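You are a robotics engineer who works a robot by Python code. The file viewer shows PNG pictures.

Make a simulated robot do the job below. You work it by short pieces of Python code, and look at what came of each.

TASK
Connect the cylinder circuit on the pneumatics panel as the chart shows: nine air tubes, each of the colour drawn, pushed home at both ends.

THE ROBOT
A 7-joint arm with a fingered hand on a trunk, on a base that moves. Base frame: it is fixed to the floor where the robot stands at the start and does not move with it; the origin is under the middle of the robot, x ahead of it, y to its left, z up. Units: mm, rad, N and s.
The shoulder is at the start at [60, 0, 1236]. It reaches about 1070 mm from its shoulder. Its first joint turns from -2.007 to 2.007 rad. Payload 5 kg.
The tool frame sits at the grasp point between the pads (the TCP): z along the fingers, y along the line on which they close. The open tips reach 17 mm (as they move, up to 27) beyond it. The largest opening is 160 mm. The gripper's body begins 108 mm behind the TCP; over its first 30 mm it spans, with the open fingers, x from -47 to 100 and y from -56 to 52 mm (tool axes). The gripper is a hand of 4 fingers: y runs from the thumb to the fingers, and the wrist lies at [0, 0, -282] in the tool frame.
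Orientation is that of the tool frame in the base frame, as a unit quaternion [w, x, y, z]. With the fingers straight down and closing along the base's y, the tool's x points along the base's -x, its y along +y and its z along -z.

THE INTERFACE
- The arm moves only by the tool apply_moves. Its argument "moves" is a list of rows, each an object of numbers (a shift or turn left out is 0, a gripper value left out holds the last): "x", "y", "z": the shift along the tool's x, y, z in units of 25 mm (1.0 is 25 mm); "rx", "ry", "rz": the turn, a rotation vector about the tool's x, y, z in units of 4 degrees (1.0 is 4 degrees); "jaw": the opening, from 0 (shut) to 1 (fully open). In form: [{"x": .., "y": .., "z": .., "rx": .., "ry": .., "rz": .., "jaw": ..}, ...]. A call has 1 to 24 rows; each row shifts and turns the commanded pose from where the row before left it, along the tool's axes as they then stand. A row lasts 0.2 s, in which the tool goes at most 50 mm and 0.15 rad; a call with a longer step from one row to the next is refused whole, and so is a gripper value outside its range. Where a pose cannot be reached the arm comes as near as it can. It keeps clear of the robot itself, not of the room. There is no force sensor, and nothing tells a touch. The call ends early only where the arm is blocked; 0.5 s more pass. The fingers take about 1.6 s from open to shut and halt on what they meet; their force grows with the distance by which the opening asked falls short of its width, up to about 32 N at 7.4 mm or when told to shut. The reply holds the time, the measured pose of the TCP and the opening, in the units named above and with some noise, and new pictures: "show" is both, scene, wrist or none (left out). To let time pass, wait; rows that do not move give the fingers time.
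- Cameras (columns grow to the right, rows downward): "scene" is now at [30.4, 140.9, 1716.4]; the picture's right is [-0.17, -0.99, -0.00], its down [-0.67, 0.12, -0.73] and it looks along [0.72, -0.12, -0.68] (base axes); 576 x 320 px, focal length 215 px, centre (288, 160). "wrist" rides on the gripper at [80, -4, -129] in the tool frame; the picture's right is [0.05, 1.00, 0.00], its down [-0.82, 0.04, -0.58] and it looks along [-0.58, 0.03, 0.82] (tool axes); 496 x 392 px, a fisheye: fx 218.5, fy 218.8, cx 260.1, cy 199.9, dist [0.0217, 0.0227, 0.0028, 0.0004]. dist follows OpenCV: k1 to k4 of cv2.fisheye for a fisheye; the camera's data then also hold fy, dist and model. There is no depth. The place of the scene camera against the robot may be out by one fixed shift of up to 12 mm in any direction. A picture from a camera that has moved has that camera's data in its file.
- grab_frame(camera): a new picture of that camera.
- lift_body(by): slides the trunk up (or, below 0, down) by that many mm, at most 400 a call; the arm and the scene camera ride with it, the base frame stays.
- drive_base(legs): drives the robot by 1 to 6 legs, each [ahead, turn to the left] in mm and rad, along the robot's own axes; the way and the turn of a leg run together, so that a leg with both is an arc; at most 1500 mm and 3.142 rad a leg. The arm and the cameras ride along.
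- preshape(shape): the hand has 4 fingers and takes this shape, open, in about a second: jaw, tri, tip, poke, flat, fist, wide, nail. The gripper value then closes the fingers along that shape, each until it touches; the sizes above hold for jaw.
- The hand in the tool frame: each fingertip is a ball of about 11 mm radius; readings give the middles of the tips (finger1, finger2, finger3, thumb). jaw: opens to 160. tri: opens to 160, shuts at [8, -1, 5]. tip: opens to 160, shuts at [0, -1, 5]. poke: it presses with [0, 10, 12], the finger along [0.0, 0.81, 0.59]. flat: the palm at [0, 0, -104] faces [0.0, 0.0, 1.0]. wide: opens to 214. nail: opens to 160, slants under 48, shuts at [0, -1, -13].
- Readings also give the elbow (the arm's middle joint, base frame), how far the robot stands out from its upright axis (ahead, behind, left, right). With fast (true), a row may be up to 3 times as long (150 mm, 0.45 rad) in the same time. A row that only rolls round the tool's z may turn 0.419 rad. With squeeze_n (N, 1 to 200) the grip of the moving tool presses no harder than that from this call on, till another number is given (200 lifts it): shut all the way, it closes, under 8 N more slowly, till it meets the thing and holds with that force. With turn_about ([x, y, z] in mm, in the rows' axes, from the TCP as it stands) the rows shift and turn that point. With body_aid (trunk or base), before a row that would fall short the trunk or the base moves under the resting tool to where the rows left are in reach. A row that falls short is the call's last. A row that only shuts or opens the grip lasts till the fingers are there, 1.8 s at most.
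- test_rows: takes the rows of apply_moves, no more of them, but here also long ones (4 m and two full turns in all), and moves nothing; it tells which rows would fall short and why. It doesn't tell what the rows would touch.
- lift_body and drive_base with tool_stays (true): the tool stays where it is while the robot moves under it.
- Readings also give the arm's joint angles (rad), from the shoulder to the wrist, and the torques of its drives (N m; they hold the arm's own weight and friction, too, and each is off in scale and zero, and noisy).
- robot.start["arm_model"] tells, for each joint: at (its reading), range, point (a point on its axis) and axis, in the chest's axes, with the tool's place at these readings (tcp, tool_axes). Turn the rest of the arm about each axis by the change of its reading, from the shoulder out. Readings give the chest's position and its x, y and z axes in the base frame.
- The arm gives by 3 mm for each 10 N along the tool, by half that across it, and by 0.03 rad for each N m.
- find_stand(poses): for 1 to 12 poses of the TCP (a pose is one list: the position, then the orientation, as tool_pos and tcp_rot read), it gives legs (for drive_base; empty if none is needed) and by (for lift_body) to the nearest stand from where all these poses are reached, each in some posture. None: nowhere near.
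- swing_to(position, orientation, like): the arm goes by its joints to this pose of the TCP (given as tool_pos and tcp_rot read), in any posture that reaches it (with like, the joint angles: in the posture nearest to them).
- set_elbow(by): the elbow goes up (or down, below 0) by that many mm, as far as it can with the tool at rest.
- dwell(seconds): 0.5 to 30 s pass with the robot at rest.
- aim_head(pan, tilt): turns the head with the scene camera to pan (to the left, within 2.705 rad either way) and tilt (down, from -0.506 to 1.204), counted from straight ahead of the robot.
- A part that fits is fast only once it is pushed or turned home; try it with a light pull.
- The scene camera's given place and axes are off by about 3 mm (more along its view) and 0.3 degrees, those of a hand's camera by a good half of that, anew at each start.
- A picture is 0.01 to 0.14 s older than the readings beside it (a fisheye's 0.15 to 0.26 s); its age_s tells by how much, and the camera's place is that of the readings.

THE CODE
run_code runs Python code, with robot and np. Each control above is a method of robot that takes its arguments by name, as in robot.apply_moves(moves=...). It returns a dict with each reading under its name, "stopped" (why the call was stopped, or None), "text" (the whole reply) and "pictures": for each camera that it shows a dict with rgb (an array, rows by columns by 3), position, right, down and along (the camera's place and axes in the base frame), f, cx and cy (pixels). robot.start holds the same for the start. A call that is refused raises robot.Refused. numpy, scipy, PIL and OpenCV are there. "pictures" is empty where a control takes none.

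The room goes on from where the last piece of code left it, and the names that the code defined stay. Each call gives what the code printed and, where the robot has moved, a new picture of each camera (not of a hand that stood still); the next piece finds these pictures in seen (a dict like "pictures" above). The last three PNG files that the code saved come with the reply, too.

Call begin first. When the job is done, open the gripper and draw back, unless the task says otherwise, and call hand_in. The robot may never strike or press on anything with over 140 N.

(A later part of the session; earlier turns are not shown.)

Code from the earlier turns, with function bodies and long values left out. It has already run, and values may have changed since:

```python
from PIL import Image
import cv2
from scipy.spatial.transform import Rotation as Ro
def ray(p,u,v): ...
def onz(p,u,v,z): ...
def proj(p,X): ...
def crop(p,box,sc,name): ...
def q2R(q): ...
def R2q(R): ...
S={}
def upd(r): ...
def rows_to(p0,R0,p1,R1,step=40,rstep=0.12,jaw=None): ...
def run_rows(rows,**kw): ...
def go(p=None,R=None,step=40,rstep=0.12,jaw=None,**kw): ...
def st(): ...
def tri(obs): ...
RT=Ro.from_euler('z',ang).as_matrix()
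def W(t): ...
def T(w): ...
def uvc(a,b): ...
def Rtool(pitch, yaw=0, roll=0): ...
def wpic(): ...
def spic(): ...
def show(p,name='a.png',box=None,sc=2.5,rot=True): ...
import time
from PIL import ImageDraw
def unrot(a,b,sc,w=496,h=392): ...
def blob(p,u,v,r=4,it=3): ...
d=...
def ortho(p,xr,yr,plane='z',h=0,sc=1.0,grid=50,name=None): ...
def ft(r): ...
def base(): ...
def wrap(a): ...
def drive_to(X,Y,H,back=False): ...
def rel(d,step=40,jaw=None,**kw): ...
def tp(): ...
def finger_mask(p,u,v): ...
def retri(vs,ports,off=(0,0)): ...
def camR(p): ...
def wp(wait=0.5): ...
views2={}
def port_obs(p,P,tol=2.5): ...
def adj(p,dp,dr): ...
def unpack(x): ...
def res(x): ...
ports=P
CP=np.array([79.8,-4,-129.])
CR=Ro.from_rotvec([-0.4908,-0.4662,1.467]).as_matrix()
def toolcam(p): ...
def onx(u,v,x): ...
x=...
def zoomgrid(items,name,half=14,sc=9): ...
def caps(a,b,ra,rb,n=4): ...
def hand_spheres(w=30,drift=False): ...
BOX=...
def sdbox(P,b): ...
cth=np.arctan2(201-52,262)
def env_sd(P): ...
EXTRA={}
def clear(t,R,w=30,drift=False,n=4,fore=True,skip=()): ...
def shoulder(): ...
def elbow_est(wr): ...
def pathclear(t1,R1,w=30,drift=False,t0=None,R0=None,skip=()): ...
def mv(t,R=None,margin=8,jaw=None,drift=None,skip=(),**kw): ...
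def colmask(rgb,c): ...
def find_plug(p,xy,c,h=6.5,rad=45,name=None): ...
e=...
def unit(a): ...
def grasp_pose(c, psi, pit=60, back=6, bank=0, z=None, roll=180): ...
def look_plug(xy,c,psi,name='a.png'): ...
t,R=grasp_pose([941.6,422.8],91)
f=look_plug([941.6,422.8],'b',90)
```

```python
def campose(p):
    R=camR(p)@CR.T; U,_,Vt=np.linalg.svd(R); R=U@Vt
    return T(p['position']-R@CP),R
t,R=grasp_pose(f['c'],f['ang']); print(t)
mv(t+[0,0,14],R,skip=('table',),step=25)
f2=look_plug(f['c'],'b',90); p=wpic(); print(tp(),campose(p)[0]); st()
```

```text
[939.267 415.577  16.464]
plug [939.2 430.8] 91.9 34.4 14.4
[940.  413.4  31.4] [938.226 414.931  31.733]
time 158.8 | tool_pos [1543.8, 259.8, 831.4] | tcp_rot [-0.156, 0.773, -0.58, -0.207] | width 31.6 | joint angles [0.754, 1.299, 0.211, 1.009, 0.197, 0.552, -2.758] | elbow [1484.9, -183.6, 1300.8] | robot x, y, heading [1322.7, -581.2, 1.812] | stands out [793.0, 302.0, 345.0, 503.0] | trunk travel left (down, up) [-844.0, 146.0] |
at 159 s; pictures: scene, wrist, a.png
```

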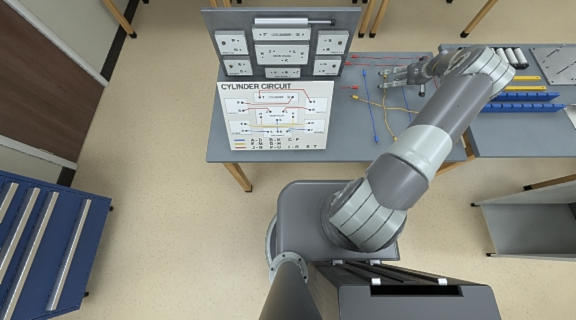

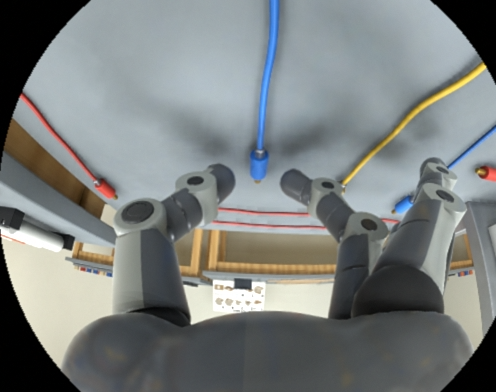

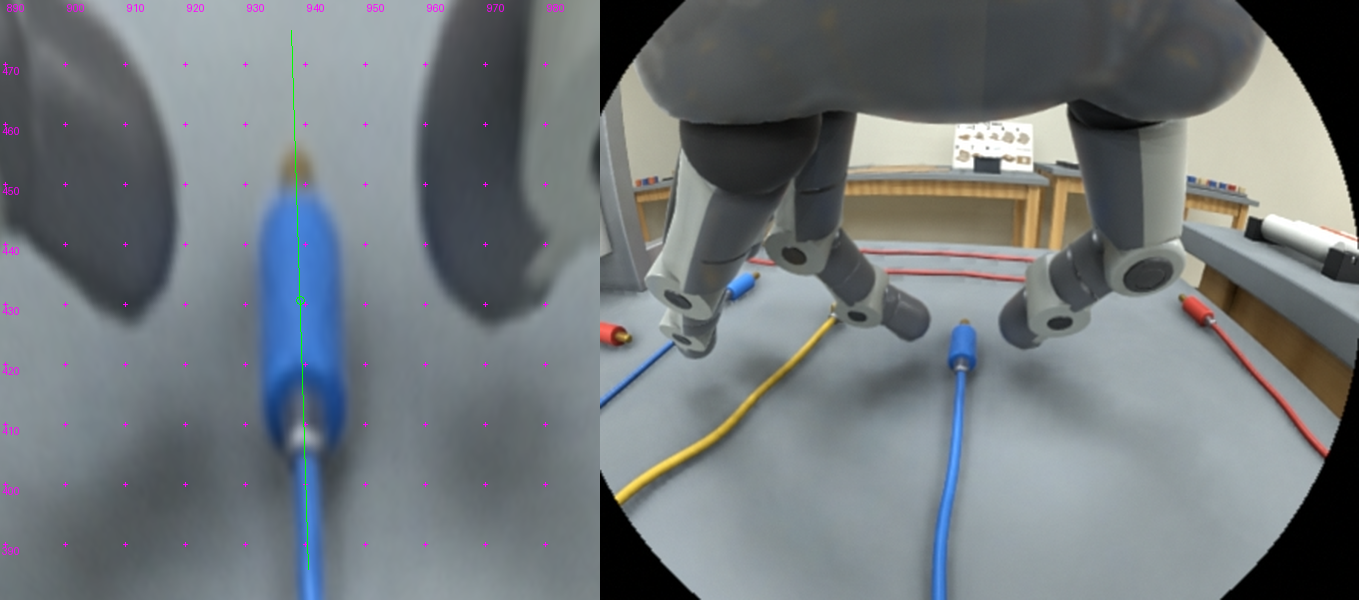

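```python
from scipy.ndimage import gaussian_filter
from scipy.optimize import minimize
def rays_cam(p,U,V):
    x=(U-p['cx'])/p['f']; y=(V-p['cy'])/p['fy']; rd=np.hypot(x,y); th=rd.copy(); k=p['dist']
    for i in range(6):
        t2=th*th; th-=(th*(1+k[0]*t2+k[1]*t2**2+k[2]*t2**3+k[3]*t2**4)-rd)/(1+3*k[0]*t2+5*k[1]*t2**2+7*k[2]*t2**3+9*k[3]*t2**4)
    s=np.sin(th)/np.maximum(rd,1e-9)
    return (x*s)[...,None]*p['right']+(y*s)[...,None]*p['down']+np.cos(th)[...,None]*p['along']
def hit_cyl(o,D,c,a,s0,s1,r):
    w=o-c; wa=w@a; Da=D@a; wp_=w-wa*a; Dp=D-Da[...,None]*a
    A=(Dp*Dp).sum(-1); B=Dp@wp_; C=wp_@wp_-r*r; dis=B*B-A*C; ok=dis>0; sq=np.sqrt(np.maximum(dis,0))
    t0=(-B-sq)/A; t1=(-B+sq)/A
    with np.errstate(divide='ignore',invalid='ignore'):
        ta=(s0-wa)/Da; tb=(s1-wa)/Da
    tl=np.minimum(ta,tb); th=np.maximum(ta,tb); tin=np.maximum(t0,tl); ok&=tin<np.minimum(t1,th)
    cap=tl>t0; n=(wp_+tin[...,None]*Dp)/r
    return np.where(ok,tin,np.inf),cap,n
def hit_sph(o,D,c,r):
    w=o-c; B=D@w; dis=B*B-(w@w-r*r); t=-B-np.sqrt(np.maximum(dis,0))
    return np.where(dis>0,t,np.inf),(w+t[...,None]*D)/r
DIM=dict(rs=6.75,Ls=26.,rt=2.8,Lt=14.,rf=3.4,Lf=7.,ru=2.2)
class PV:
    def __init__(s,p,c,a,pad=6,ss=4,balls=None):
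        s.p=p; s.ss=ss; s.o=np.array(p['position'],float); s.balls=balls or []
        pts=np.array([c+a*k for k in(-22,0,27)]); uv=proj(p,pts); rr=218*7/np.linalg.norm(c-s.o)
        s.u0,s.v0=np.maximum(np.floor(uv.min(0)-rr-pad).astype(int),0); s.u1,s.v1=np.minimum(np.ceil(uv.max(0)+rr+pad).astype(int),[496,392])
        U,V=np.meshgrid((np.arange((s.u1-s.u0)*ss)+0.5)/ss-0.5+s.u0,(np.arange((s.v1-s.v0)*ss)+0.5)/ss-0.5+s.v0)
        s.D=rays_cam(p,U,V); s.I=p['rgb'][s.v0:s.v1,s.u0:s.u1].astype(float)
        s.X=(U-U.mean())/np.ptp(U); s.Y=(V-V.mean())/np.ptp(V)
        s.m=np.ones(s.I.shape[:2],bool); lab,_=s.render(c,a,DIM); mk=(s.down(((lab>0)&(lab<5)).astype(float))>0.3).astype(np.uint8)
        s.m=cv2.dilate(mk,cv2.getStructuringElement(cv2.MORPH_ELLIPSE,(2*pad-1,2*pad-1)))>0
    def render(s,c,a,d):
        h=d['Ls']/2; Tn=[];
        t,cap,n=hit_cyl(s.o,s.D,c,a,-h,h,d['rs']); best=t; lab=np.where(np.isfinite(t),np.where(cap,2,1),0); N=n
        def put(t,n,l):
            nonlocal best,lab,N
            k=t<best; best=np.where(k,t,best); lab=np.where(k,l,lab); N=np.where(k[...,None],n,N)
        t,cap,n=hit_cyl(s.o,s.D,c,a,h,h+d['Lt']-d['rt'],d['rt']); put(t,n,3)
        t,n=hit_sph(s.o,s.D,c+a*(h+d['Lt']-d['rt']),d['rt']); put(t,n,3)
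        t,cap,n=hit_cyl(s.o,s.D,c,a,-h-d['Lf'],-h,d['rf']); put(t,np.where(cap[...,None],-a,n),4)
        t,cap,n=hit_cyl(s.o,s.D,c,a,-h-d['Lf']-25,-h-d['Lf'],d['ru']); put(t,n,5)
        for i,(bc,br) in enumerate(s.balls):
            t,n=hit_sph(s.o,s.D,np.array(bc,float),br); put(t,n,6+i)
        return lab,np.nan_to_num(N)
    def down(s,B,sig=0.6):
        B=cv2.resize(B.astype(np.float32),(s.u1-s.u0,s.v1-s.v0),interpolation=cv2.INTER_AREA)
        return cv2.GaussianBlur(B,(0,0),sig)
    def resid(s,c,a,d,full=False):
        lab,N=s.render(c,a,d); B=[]
        nx=N@s.p['right']; ny=N@s.p['down']; nz=N@s.p['along']
        m=lab==0; B+=[m,m*s.X,m*s.Y,m*s.X**2,m*s.Y**2]
        m=lab==1; B+=[m,m*nx,m*ny,m*nz]
        B+=[lab==2]
        for l in(3,4,5):
            m=lab==l; B+=[m,m*nx,m*nz]
        for l in range(6,6+len(s.balls)): m=lab==l; B+=[m,m*nx,m*ny]
        A=np.stack([s.down(b) for b in B],-1); Am=A[s.m]
        co=np.linalg.solve(Am.T@Am+1e-3*np.eye(Am.shape[1]),Am.T@s.I[s.m])
        if full: return A@co,lab
        return (Am@co-s.I[s.m]).ravel()
    def vis(s,c,a,d,sc=10):
        M,lab=s.resid(c,a,d,True); sz=(s.I.shape[1]*sc,s.I.shape[0]*sc)
        im=cv2.resize(s.I.astype(np.uint8),sz,interpolation=cv2.INTER_CUBIC); im2=im.copy(); L=cv2.resize(lab.astype(np.uint8),sz,interpolation=cv2.INTER_NEAREST)
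        e=(L!=np.roll(L,1,0))|(L!=np.roll(L,1,1)); im2[e]=(0,255,0)
        return np.hstack([im2[::-1,::-1],im[::-1,::-1]])
def gn(fun,x0,h,it=8,prior=None):
    x=np.array(x0,float); h=np.array(h,float)
    def F(x):
        r=fun(x); r=r/np.sqrt(1+np.abs(r)/15)/8
        return r if prior is None else np.r_[r,prior(x)]
    r=F(x)
    for _ in range(it):
        J=np.stack([(F(x+np.eye(len(x))[i]*h[i])-F(x-np.eye(len(x))[i]*h[i]))/2 for i in range(len(x))],1)
        dx=np.clip(-np.linalg.solve(J.T@J+0.05*np.eye(len(x)),J.T@r),-8,8)*h
        best=None
        for k in(2.5,1.4,0.7,0.3):
            r2=F(x+k*dx)
            if r2@r2<r@r and(best is None or r2@r2<best[0]): best=(r2@r2,k,r2)
        if best is None: break
        x=x+best[1]*dx; r=best[2]
        if np.abs(best[1]*dx/h).max()<0.15: break
    return x,np.sqrt(np.mean(r*r))
def stack(ims,name):
    H=max(i.shape[0] for i in ims); Image.fromarray(np.hstack([np.pad(i,((0,H-i.shape[0]),(0,4),(0,0))) for i in ims])).save(name)
pl=wp(); low=pl
mv(t+[0,45,100],R,skip=('table',)); hi=wp(); mv(t+[0,95,75],R); hi2=wp()
t_=time.time()
c0=W([939.3,423,8]); a0=RT@unit(92)
PVs=[PV(q,c0,a0) for q in(low,hi,hi2)]
ks=['rs','Ls','rt','Lt','rf','Lf']
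def fun(x):
    d=dict(DIM); d.update(zip(ks,x[4:])); return np.concatenate([v.resid(W(x[:3]),RT@unit(x[3]),d) for v in PVs])
x,e=gn(fun,[939.3,423,8,92]+[DIM[k] for k in ks],[.3,.3,.3,1,.2,.4,.2,.4,.2,.4],it=12); print(x,e,time.time()-t_)
d=dict(DIM); d.update(zip(ks,x[4:])); stack([v.vis(W(x[:3]),RT@unit(x[3]),d,7) for v in PVs],'a.png')
```

```text
Traceback (most recent call last):
  File "code30", line 87, in <module>
    mv(t+[0,45,100],R,skip=('table',)); hi=wp(); mv(t+[0,95,75],R); hi2=wp()
                                                 ~~^^^^^^^^^^^^^^^
  File "code26", line 71, in mv
    if np.linalg.norm(wr-shoulder())>775: raise RuntimeError(f'far {np.linalg.norm(wr-shoulder())}')
                                          ^^^^^^^^^^^^^^^^^^^^^^^^^^^^^^^^^^^^^^^^^^^^^^^^^^^^^^^^^^
RuntimeError: far 789.3805526685301
at 161 s; pictures: scene, wrist
```

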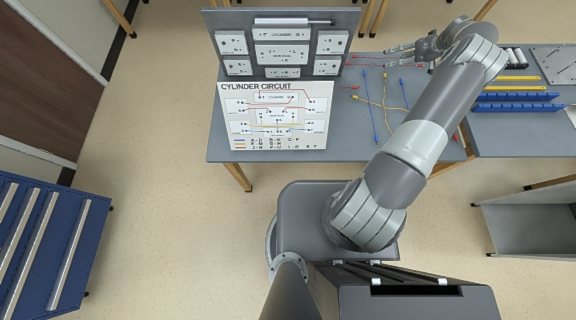

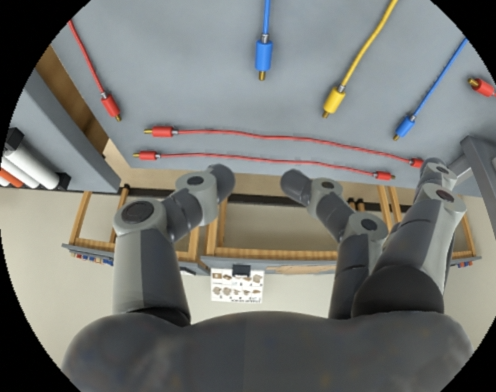

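```python
mv(t+[-50,60,25],R); hi2=wp()
t_=time.time()
c0=W([939.3,423,8]); a0=RT@unit(92)
PVs=[PV(q,c0,a0) for q in(low,hi,hi2)]
ks=['rs','Ls','rt','Lt','rf','Lf']
def fun(x):
    d=dict(DIM); d.update(zip(ks,x[4:])); return np.concatenate([v.resid(W(x[:3]),RT@unit(x[3]),d) for v in PVs])
x,e=gn(fun,[939.3,423,8,92]+[DIM[k] for k in ks],[.3,.3,.3,1,.2,.4,.2,.4,.2,.4],it=12); print(x,e,time.time()-t_)
d=dict(DIM); d.update(zip(ks,x[4:])); stack([v.vis(W(x[:3]),RT@unit(x[3]),d,7) for v in PVs],'a.png')
```

```text
[939.937 420.364   8.663  91.708   6.504  26.125   4.128  14.41    2.367   5.951] 0.9476864781328369 43.60091233253479
at 162 s; pictures: scene, wrist, a.png
```

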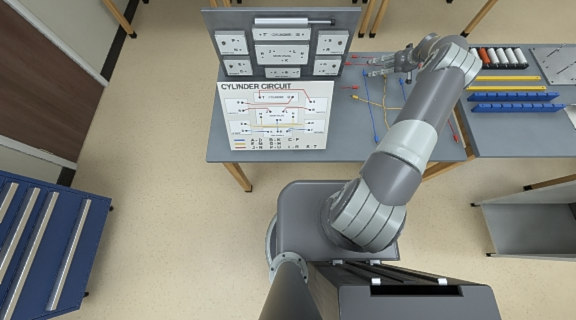

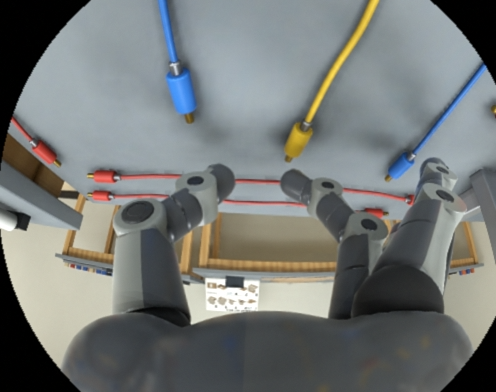

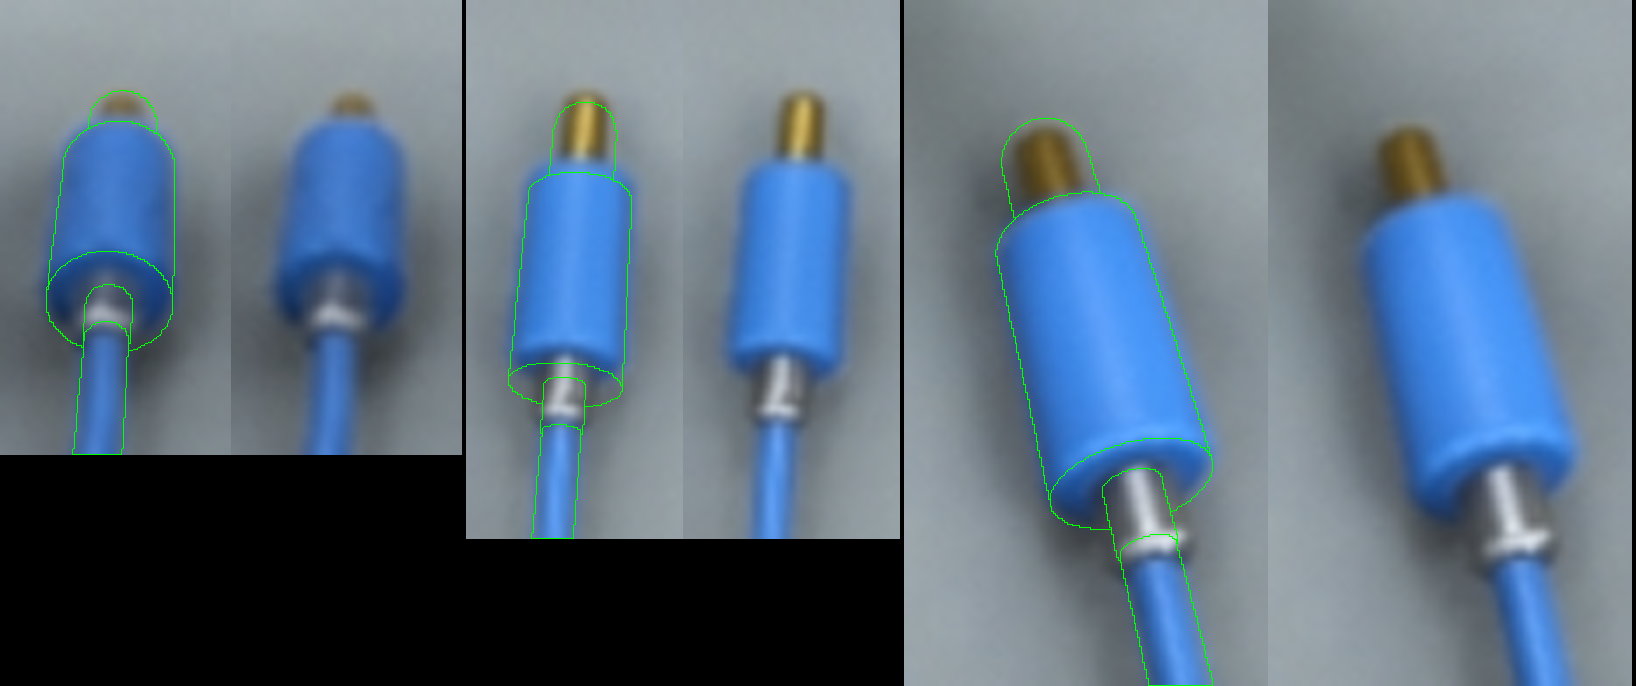

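```python
DIM=dict(rs=6.5,Ls=26.,rt=3.0,Lt=14.,rf=3.5,Lf=7.,ru=2.0)
t,R=grasp_pose([939.6,421.3],91.8)
mv(t+[0,0,40],R,skip=('table',)); mv(t+[0,0,10],R,skip=('table',),step=20)
p=wp(); cp,_=campose(p); print(cp,tp(),S['r']['joint torques'])
rel([t[0]-cp[0],t[1]-cp[1],t[2]+3.5-cp[2]],step=5)
for i in range(3):
    p=wp(); print(campose(p)[0],tp(),S['r']['joint torques'],ft(S['r']))
    if i<2: rel([0,0,-1.5])
show(p,'a.png',box=(160,110,360,260),sc=5)
```

```text
[940.704 414.411  27.888] [940.3 414.   27.3] [-3.83, -35.45, 3.76, -10.8, 0.95, -0.61, -0.03]
[940.059 412.348  19.866] [941.4 412.   19.3] [-5.15, -32.73, 1.98, -10.03, 0.88, -0.59, -0.08] (165.7, 31.5, [[29, 124, -14], [0, 25, 6], [-30, 124, -14], [0, -29, 4]])
[940.037 412.379  19.691] [941.3 412.1  19.1] [-5.32, -31.93, 3.3, -9.18, 0.75, -0.29, 0.06] (166.6, 31.5, [[29, 124, -14], [0, 25, 6], [-30, 124, -14], [0, -29, 4]])
[940.595 412.6    19.459] [941.3 412.4  19. ] [-5.18, -29.25, 2.74, -8.31, 0.7, -0.27, 0.17] (167.6, 30.7, [[29, 124, -14], [0, 25, 6], [-30, 124, -14], [0, -28, 5]])
at 168 s; pictures: scene, wrist, a.png
```

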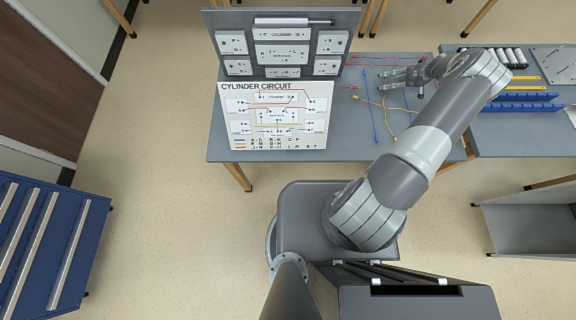

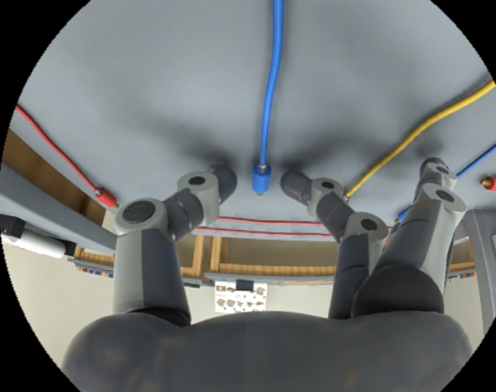

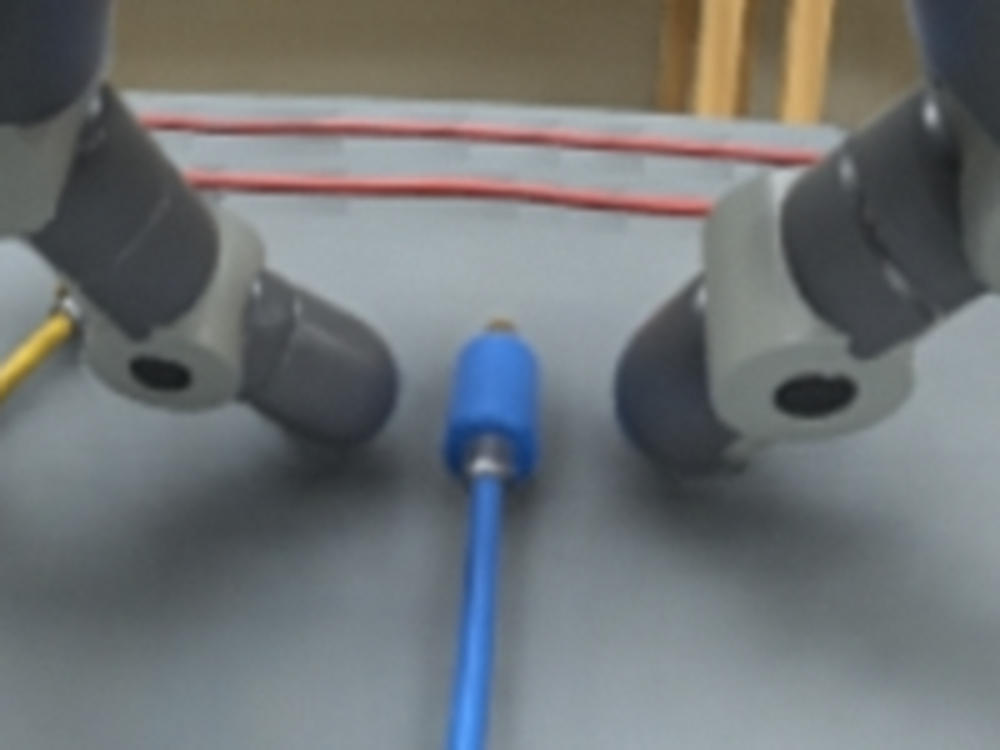

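```python
rel([0,0,1.5])
r=upd(robot.apply_moves(moves=[dict(jaw=0.0)],squeeze_n=15)); print(ft(r))
p=wp(1.0); print(ft(S['r']),campose(p)[0]); 
rel([0,0,24],step=6); print(ft(S['r']))
q=wp(1.5); print(ft(S['r']),campose(q)[0])
def zoom(p,box=(200,130,330,240),sc=6): return np.array(Image.fromarray(p['rgb']).crop(box).resize(((box[2]-box[0])*sc,(box[3]-box[1])*sc),Image.BICUBIC).rotate(180))
stack([zoom(p),zoom(q)],'a.png')
```

```text
(170.2, 3.0, [[30, 115, -8], [0, 11, 6], [-30, 117, -8], [0, -18, 4]])
(171.3, 3.0, [[29, 114, -6], [0, 11, 6], [-31, 114, -6], [0, -18, 4]]) [940.396 412.56   19.737]
(172.6, 0.0, [[30, 106, -2], [0, 6, 5], [-30, 106, -2], [0, -12, 2]])
(174.1, 0.0, [[30, 95, 5], [0, 6, 5], [-30, 95, 5], [0, -10, 3]]) [938.716 412.412  40.144]
at 174 s; pictures: scene, wrist, a.png
```

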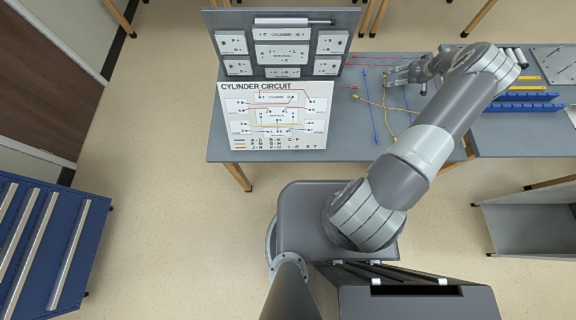

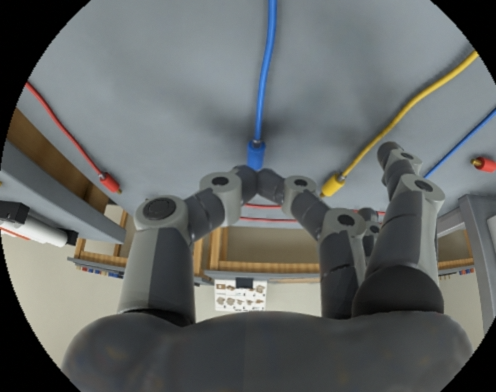

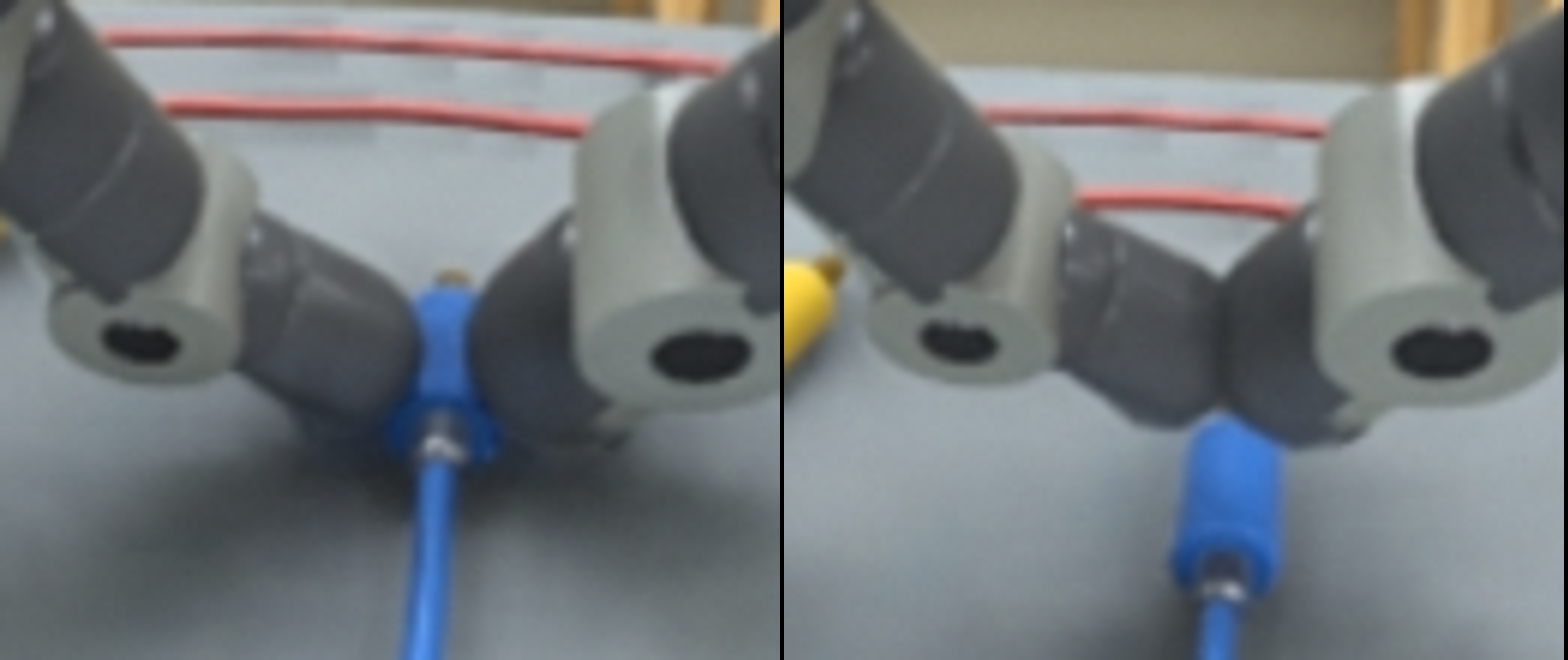

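```python
def jaw(w,**kw):
    return upd(robot.apply_moves(moves=[dict(jaw=max(w,0)/160)],**kw))
def plug_tip(p,xy,c,psi,h):
    f=find_plug(p,xy,c,h=h); a=f['ang']; f['ang']=a+180*round((psi-a)/180); return f
jaw(26)
mv(t+[0,45,80],R,skip=('table',)); f=look_plug([939.6,421.3],'b',90); f=plug_tip(wpic(),f['c'],'b',90,8); print(f)
def descend(t,R,press=1.5,z0=26):
    mv([t[0],t[1],z0+25],R,skip=('table',)); mv([t[0],t[1],z0],R,skip=('table',),step=15)
    p=wp(); cp,_=campose(p); rel([t[0]-cp[0],t[1]-cp[1],t[2]-press-cp[2]],step=4)
    p=wp(); print('down',campose(p)[0],S['r']['joint torques']); return p
t,R=grasp_pose(f['c'],f['ang'],back=3,z=19.7)
p=descend(t,R)
r=jaw(0,squeeze_n=5); print(ft(r)); p1=wp(); print(ft(S['r']),campose(p1)[0])
rel([0,0,24],step=8); print(ft(S['r']))
q=wp(1.5); print(ft(S['r']),campose(q)[0])
stack([zoom(p,sc=4),zoom(p1,sc=4),zoom(q,sc=4)],'b.png')
```

```text
plug [943.  425.2] 90.2 29.8 14.8
{'c': array([943.042, 424.195]), 'ang': np.float64(90.64621060338207), 'L': np.float64(29.812957866870082), 'D': np.float64(14.668251729943059)}
down [943.5   420.223  19.328] [-4.89, -32.66, 2.25, -9.36, 0.73, -0.31, 0.02]
(182.0, 4.9, [[30, 113, -5], [0, 13, 6], [-30, 112, -5], [0, -15, 4]])
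(182.5, 4.7, [[30, 109, -2], [0, 13, 6], [-30, 102, 1], [0, -15, 4]]) [941.73  420.421  20.779]
(183.8, 0.3, [[30, 125, -15], [0, 9, 7], [-30, 124, -14], [-1, -10, 5]])
(185.3, 0.3, [[30, 106, 0], [0, 9, 6], [-30, 108, -1], [0, -10, 4]]) [941.755 419.593  41.927]
at 185 s; pictures: scene, wrist, a.png, b.png
```

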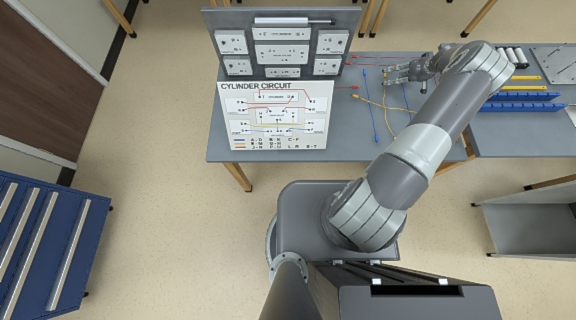

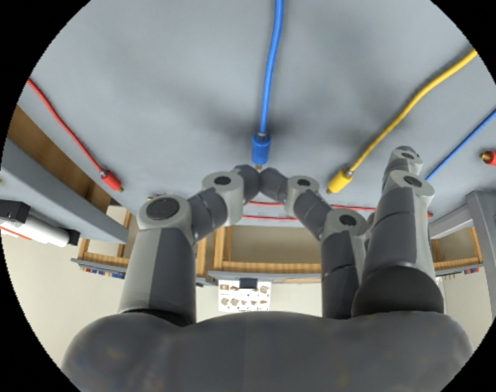

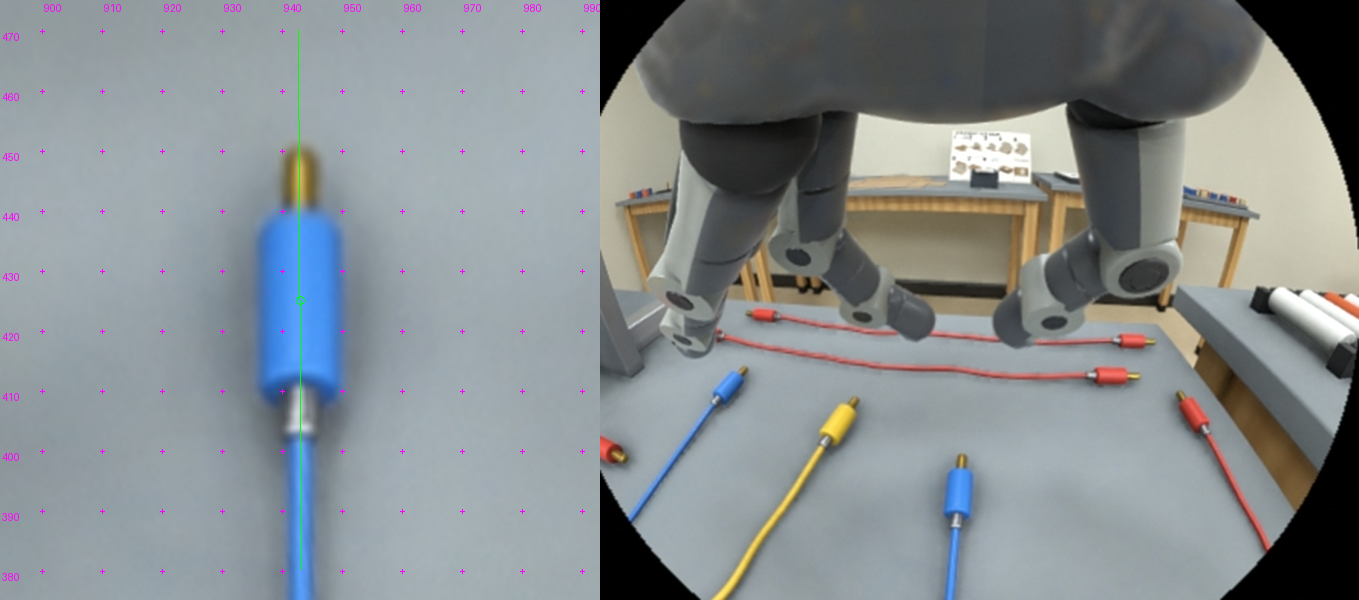

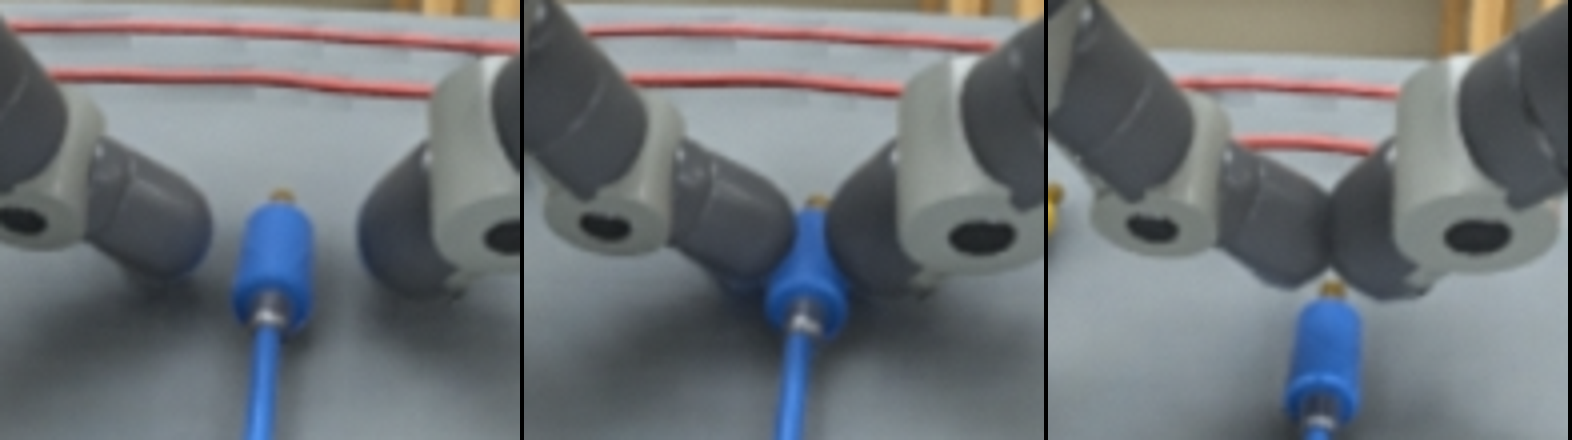

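```python
mv([900,400,170],Rtool(62,0,180),skip=('table',))
upd(robot.preshape(shape='nail')); jaw(24)
mv([780,330,200],Rtool(80,-45,180)); st()
mv([725,385,110],Rtool(90,-90,180)); st()
f=look_plug([701.6,388],'r',0); print(ft(S['r']))
```

```text
time 192.5 | tool_pos [1409.7, 139.9, 1000.6] | tcp_rot [0.078, -0.49, 0.867, 0.045] | width 24.0 | joint angles [0.094, 0.791, -0.41, 1.492, 0.086, 0.883, -1.599] | elbow [1277.5, -222.7, 1479.8] | robot x, y, heading [1322.7, -581.2, 1.812] | stands out [804.0, 302.0, 345.0, 345.0] | trunk travel left (down, up) [-844.0, 146.0] | 
time 194.4 | tool_pos [1340.7, 178.5, 910.1] | tcp_rot [-0.001, -0.125, 0.992, -0.003] | width 24.0 | joint angles [0.023, 1.143, -0.534, 1.105, 0.232, 1.22, -0.922] | elbow [1247.5, -163.1, 1362.7] | robot x, y, heading [1322.7, -581.2, 1.812] | stands out [872.0, 302.0, 345.0, 345.0] | trunk travel left (down, up) [-844.0, 146.0] | 
plug [698.8 386.9] -0.1 28.3 13.8
(194.9, 24.0, [[30, 124, -15], [0, 22, -12], [-30, 126, -14], [0, -25, -14]])
at 195 s; pictures: scene, wrist, a.png
```

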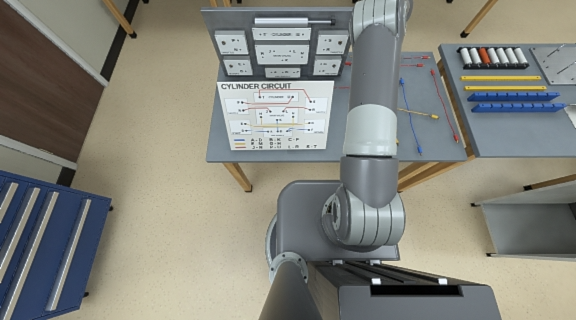

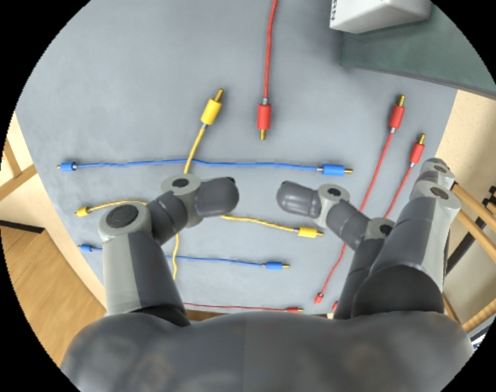

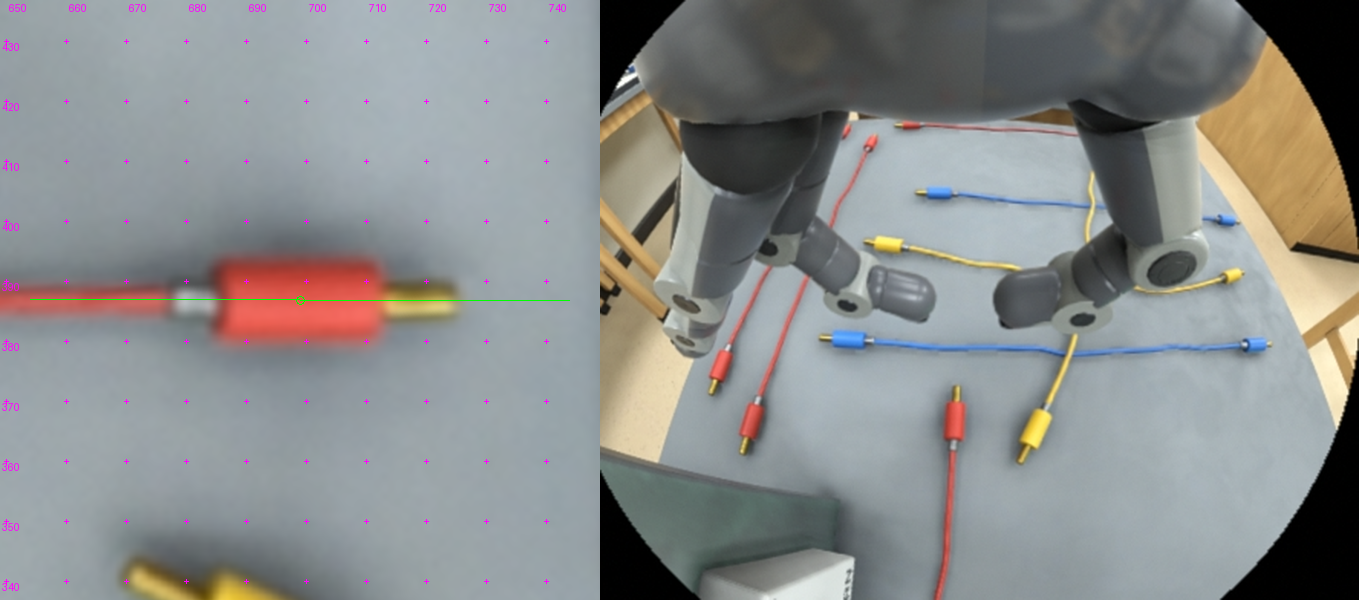

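```python
R=Rtool(90,-90,180); t=np.array([696,387.3,0.])
mv([696,387.3,40],R,skip=('table',)); mv([696,387.3,12],R,skip=('table',),step=15)
p=wp(); cp,_=campose(p); print(cp,tp()); rel([t[0]-cp[0],t[1]-cp[1],4-cp[2]],step=4)
for i in range(5):
    p=wp(); print(campose(p)[0],tp(),S['r']['joint torques'],ft(S['r']))
    if i<4: rel([0,0,-1.5])
stack([zoom(p,sc=8)],'b.png')
```

```text
[694.278 390.133  12.396] [696.1 389.1  12.8]
[695.039 385.673   5.981] [696.6 385.2   5.8] [-4.04, -30.61, -5.12, -9.07, 0.41, -0.25, -0.13] (198.4, 23.3, [[30, 124, -15], [0, 22, -12], [-30, 126, -14], [0, -24, -14]])
[694.969 385.954   5.892] [696.5 385.4   5.7] [-4.46, -29.9, -4.97, -7.98, 0.26, -0.42, -0.14] (199.4, 23.4, [[30, 124, -15], [0, 22, -12], [-30, 126, -14], [0, -25, -14]])
[695.978 385.829   6.217] [697.4 386.    4.6] [-3.97, -27.67, -4.21, -6.63, 0.29, -0.23, -0.08] (200.4, 23.7, [[30, 124, -15], [0, 22, -12], [-30, 126, -14], [0, -25, -14]])
[696.003 387.372   5.975] [697.4 386.    4.3] [-4.67, -25.81, -3.98, -6.33, 0.46, -0.25, -0.15] (201.5, 23.7, [[30, 124, -15], [0, 22, -12], [-30, 126, -14], [0, -25, -14]])
[695.835 387.066   5.019] [697.5 386.5   5.5] [-3.19, -24.42, -2.88, -5.5, 0.53, -0.53, -0.15] (202.7, 23.3, [[30, 124, -15], [0, 22, -12], [-30, 126, -14], [0, -24, -15]])
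at 203 s; pictures: scene, wrist, b.png
```

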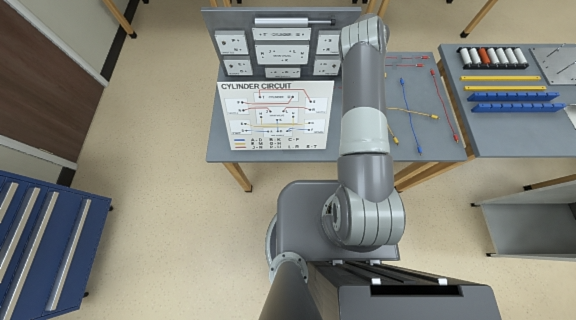

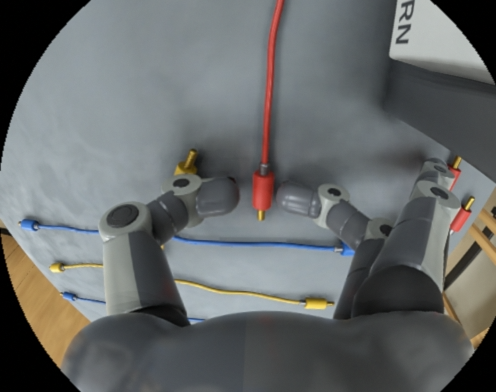

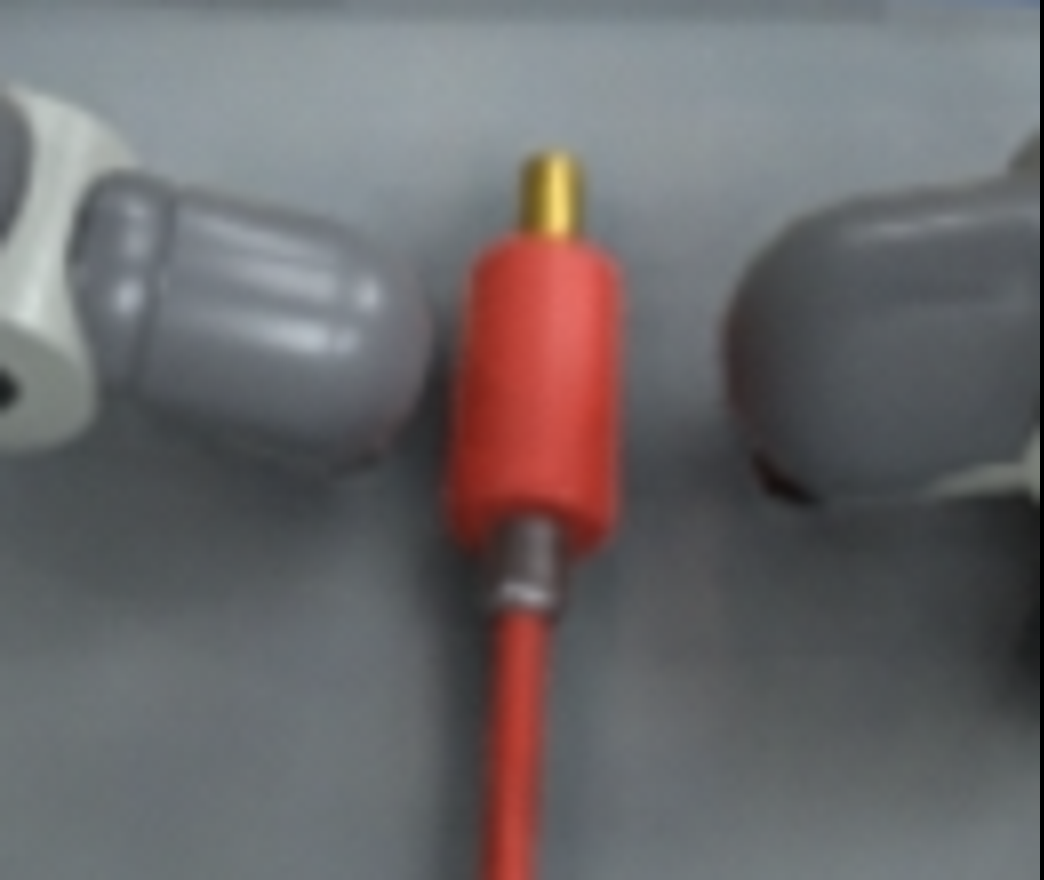

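```python
rel([0,0,50],step=15)
mv([690,335,100],Rtool(90,-117,180),skip=('table',))
f=look_plug([693,327],'y',153); print(ft(S['r']))
psi=f['ang']; R=Rtool(90,psi-270,180); t=np.r_[f['c'],0]
mv(t+[0,0,40],R,skip=('table',)); mv(t+[0,0,14],R,skip=('table',),step=15)
p=wp(); cp,_=campose(p); print(cp,tp()); rel([t[0]-cp[0],t[1]-cp[1],5-cp[2]],step=4)
for i in range(6):
    p=wp(); print(campose(p)[0],tp(),S['r']['joint torques'],ft(S['r']))
    if i<5: rel([0,0,-1.5])
stack([zoom(p,sc=8)],'b.png')
```

```text
plug [694.  330.4] 154.1 28.3 14.4
(205.6, 24.5, [[30, 124, -15], [0, 22, -12], [-30, 126, -14], [1, -25, -14]])
[694.088 331.897  15.861] [694.2 330.6  15.5]
[693.848 328.846   4.905] [694.9 329.2   5.3] [-4.95, -31.03, -7.8, -8.09, 0.53, -0.47, -0.17] (209.0, 24.5, [[30, 124, -15], [0, 22, -12], [-30, 126, -14], [1, -25, -14]])
[693.561 330.65    2.793] [694.6 328.6   3.4] [-3.85, -31.87, -7.68, -8.0, 0.4, -0.44, -0.2] (210.1, 24.5, [[30, 124, -15], [0, 22, -12], [-30, 126, -14], [1, -25, -14]])
[693.369 329.332   2.68 ] [694.3 329.7   2.9] [-3.82, -31.46, -7.92, -7.7, 0.4, -0.43, -0.09] (211.1, 24.5, [[30, 124, -15], [0, 22, -12], [-30, 126, -14], [1, -25, -14]])
[692.257 330.985   0.229] [693.6 329.    0.2] [-4.11, -31.64, -7.08, -7.8, 0.37, -0.46, -0.07] (212.2, 24.5, [[30, 124, -15], [0, 22, -12], [-30, 126, -14], [1, -25, -14]])
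[692.553 330.709  -0.973] [694.1 328.8  -2.2] [-3.88, -31.0, -7.68, -7.44, 0.47, -0.6, -0.13] (213.1, 24.5, [[30, 124, -15], [0, 22, -12], [-30, 126, -14], [1, -25, -14]])
[692.457 330.107  -1.39 ] [694.1 328.1  -2.6] [-4.5, -29.99, -6.63, -7.63, 0.42, -0.62, -0.05] (214.3, 24.2, [[30, 124, -15], [0, 22, -12], [-30, 126, -14], [1, -25, -14]])
at 214 s; pictures: scene, wrist, a.png, b.png
```

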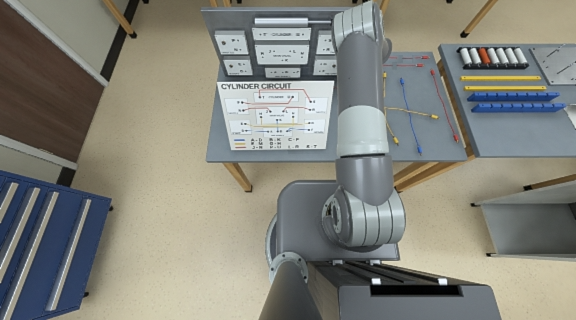

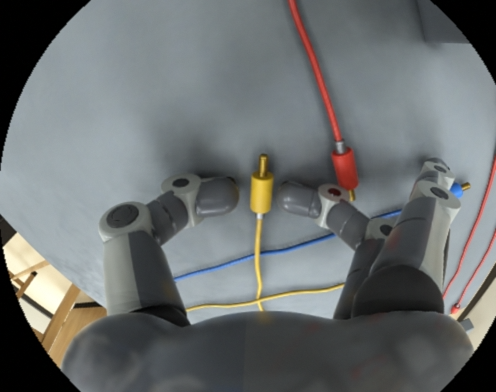

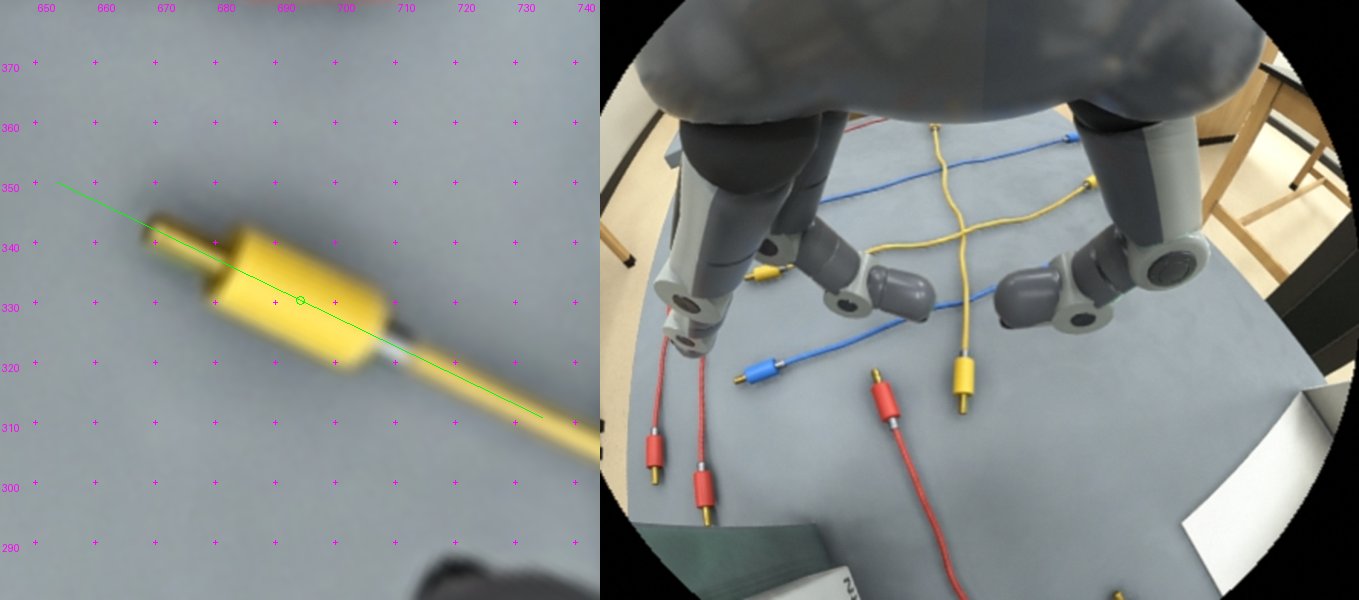

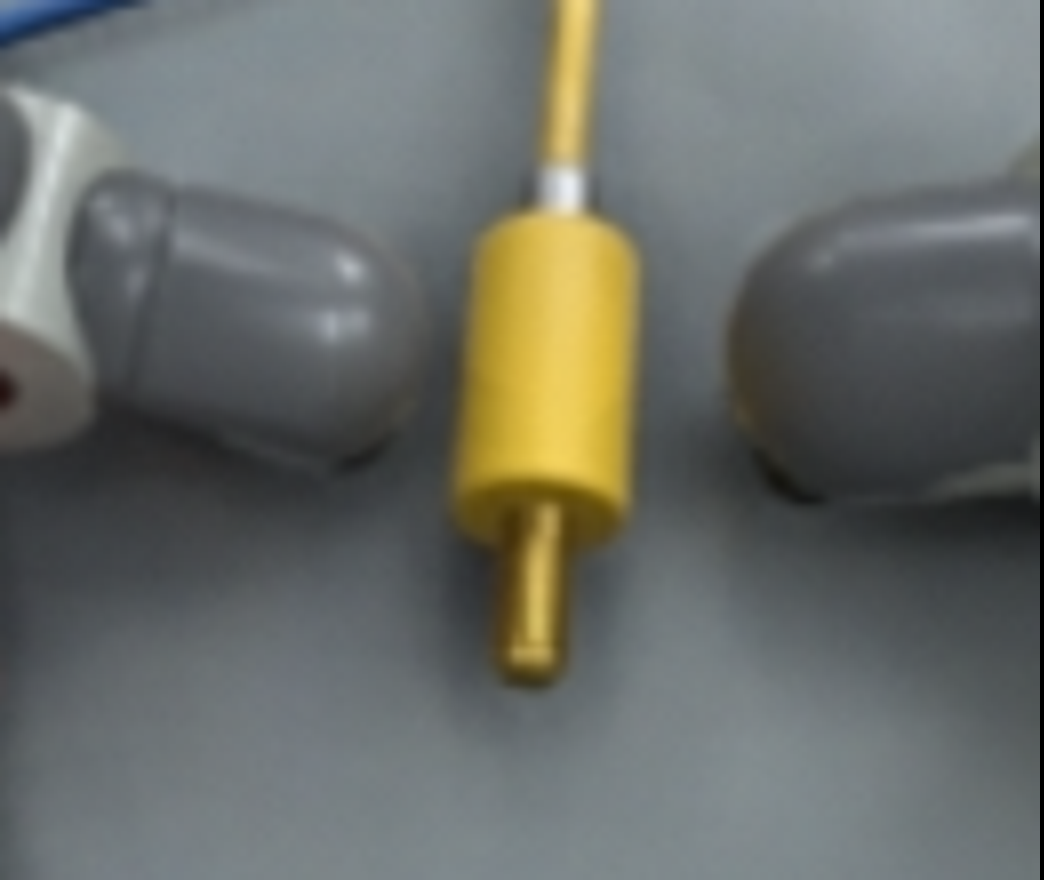

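```python
r=jaw(0,squeeze_n=5,show='wrist'); print(ft(r),tp()); p1=r['pictures']['wrist']
r=rel([0,0,32],step=8); print(ft(r))
for i in range(3):
    q=wp(1.0); print(ft(S['r']),campose(q)[0])
stack([zoom(p1,sc=6),zoom(q,sc=6)],'b.png')
```

```text
(215.0, 13.2, [[30, 124, -15], [0, 15, -12], [-30, 126, -14], [0, -18, -15]]) [694.1 328.1  -2.8]
(216.3, 8.3, [[30, 107, -1], [0, 12, -12], [-30, 105, 0], [0, -18, -14]])
(217.4, 8.2, [[29, 104, 0], [0, 12, -12], [-31, 100, 2], [0, -18, -14]]) [693.888 329.709  30.196]
(218.6, 8.2, [[29, 104, 0], [0, 12, -12], [-31, 100, 2], [0, -18, -14]]) [693.886 329.717  30.192]
(219.6, 8.2, [[29, 104, 0], [0, 12, -12], [-31, 100, 2], [0, -18, -14]]) [693.888 329.724  30.192]
at 220 s; pictures: scene, wrist, b.png
```

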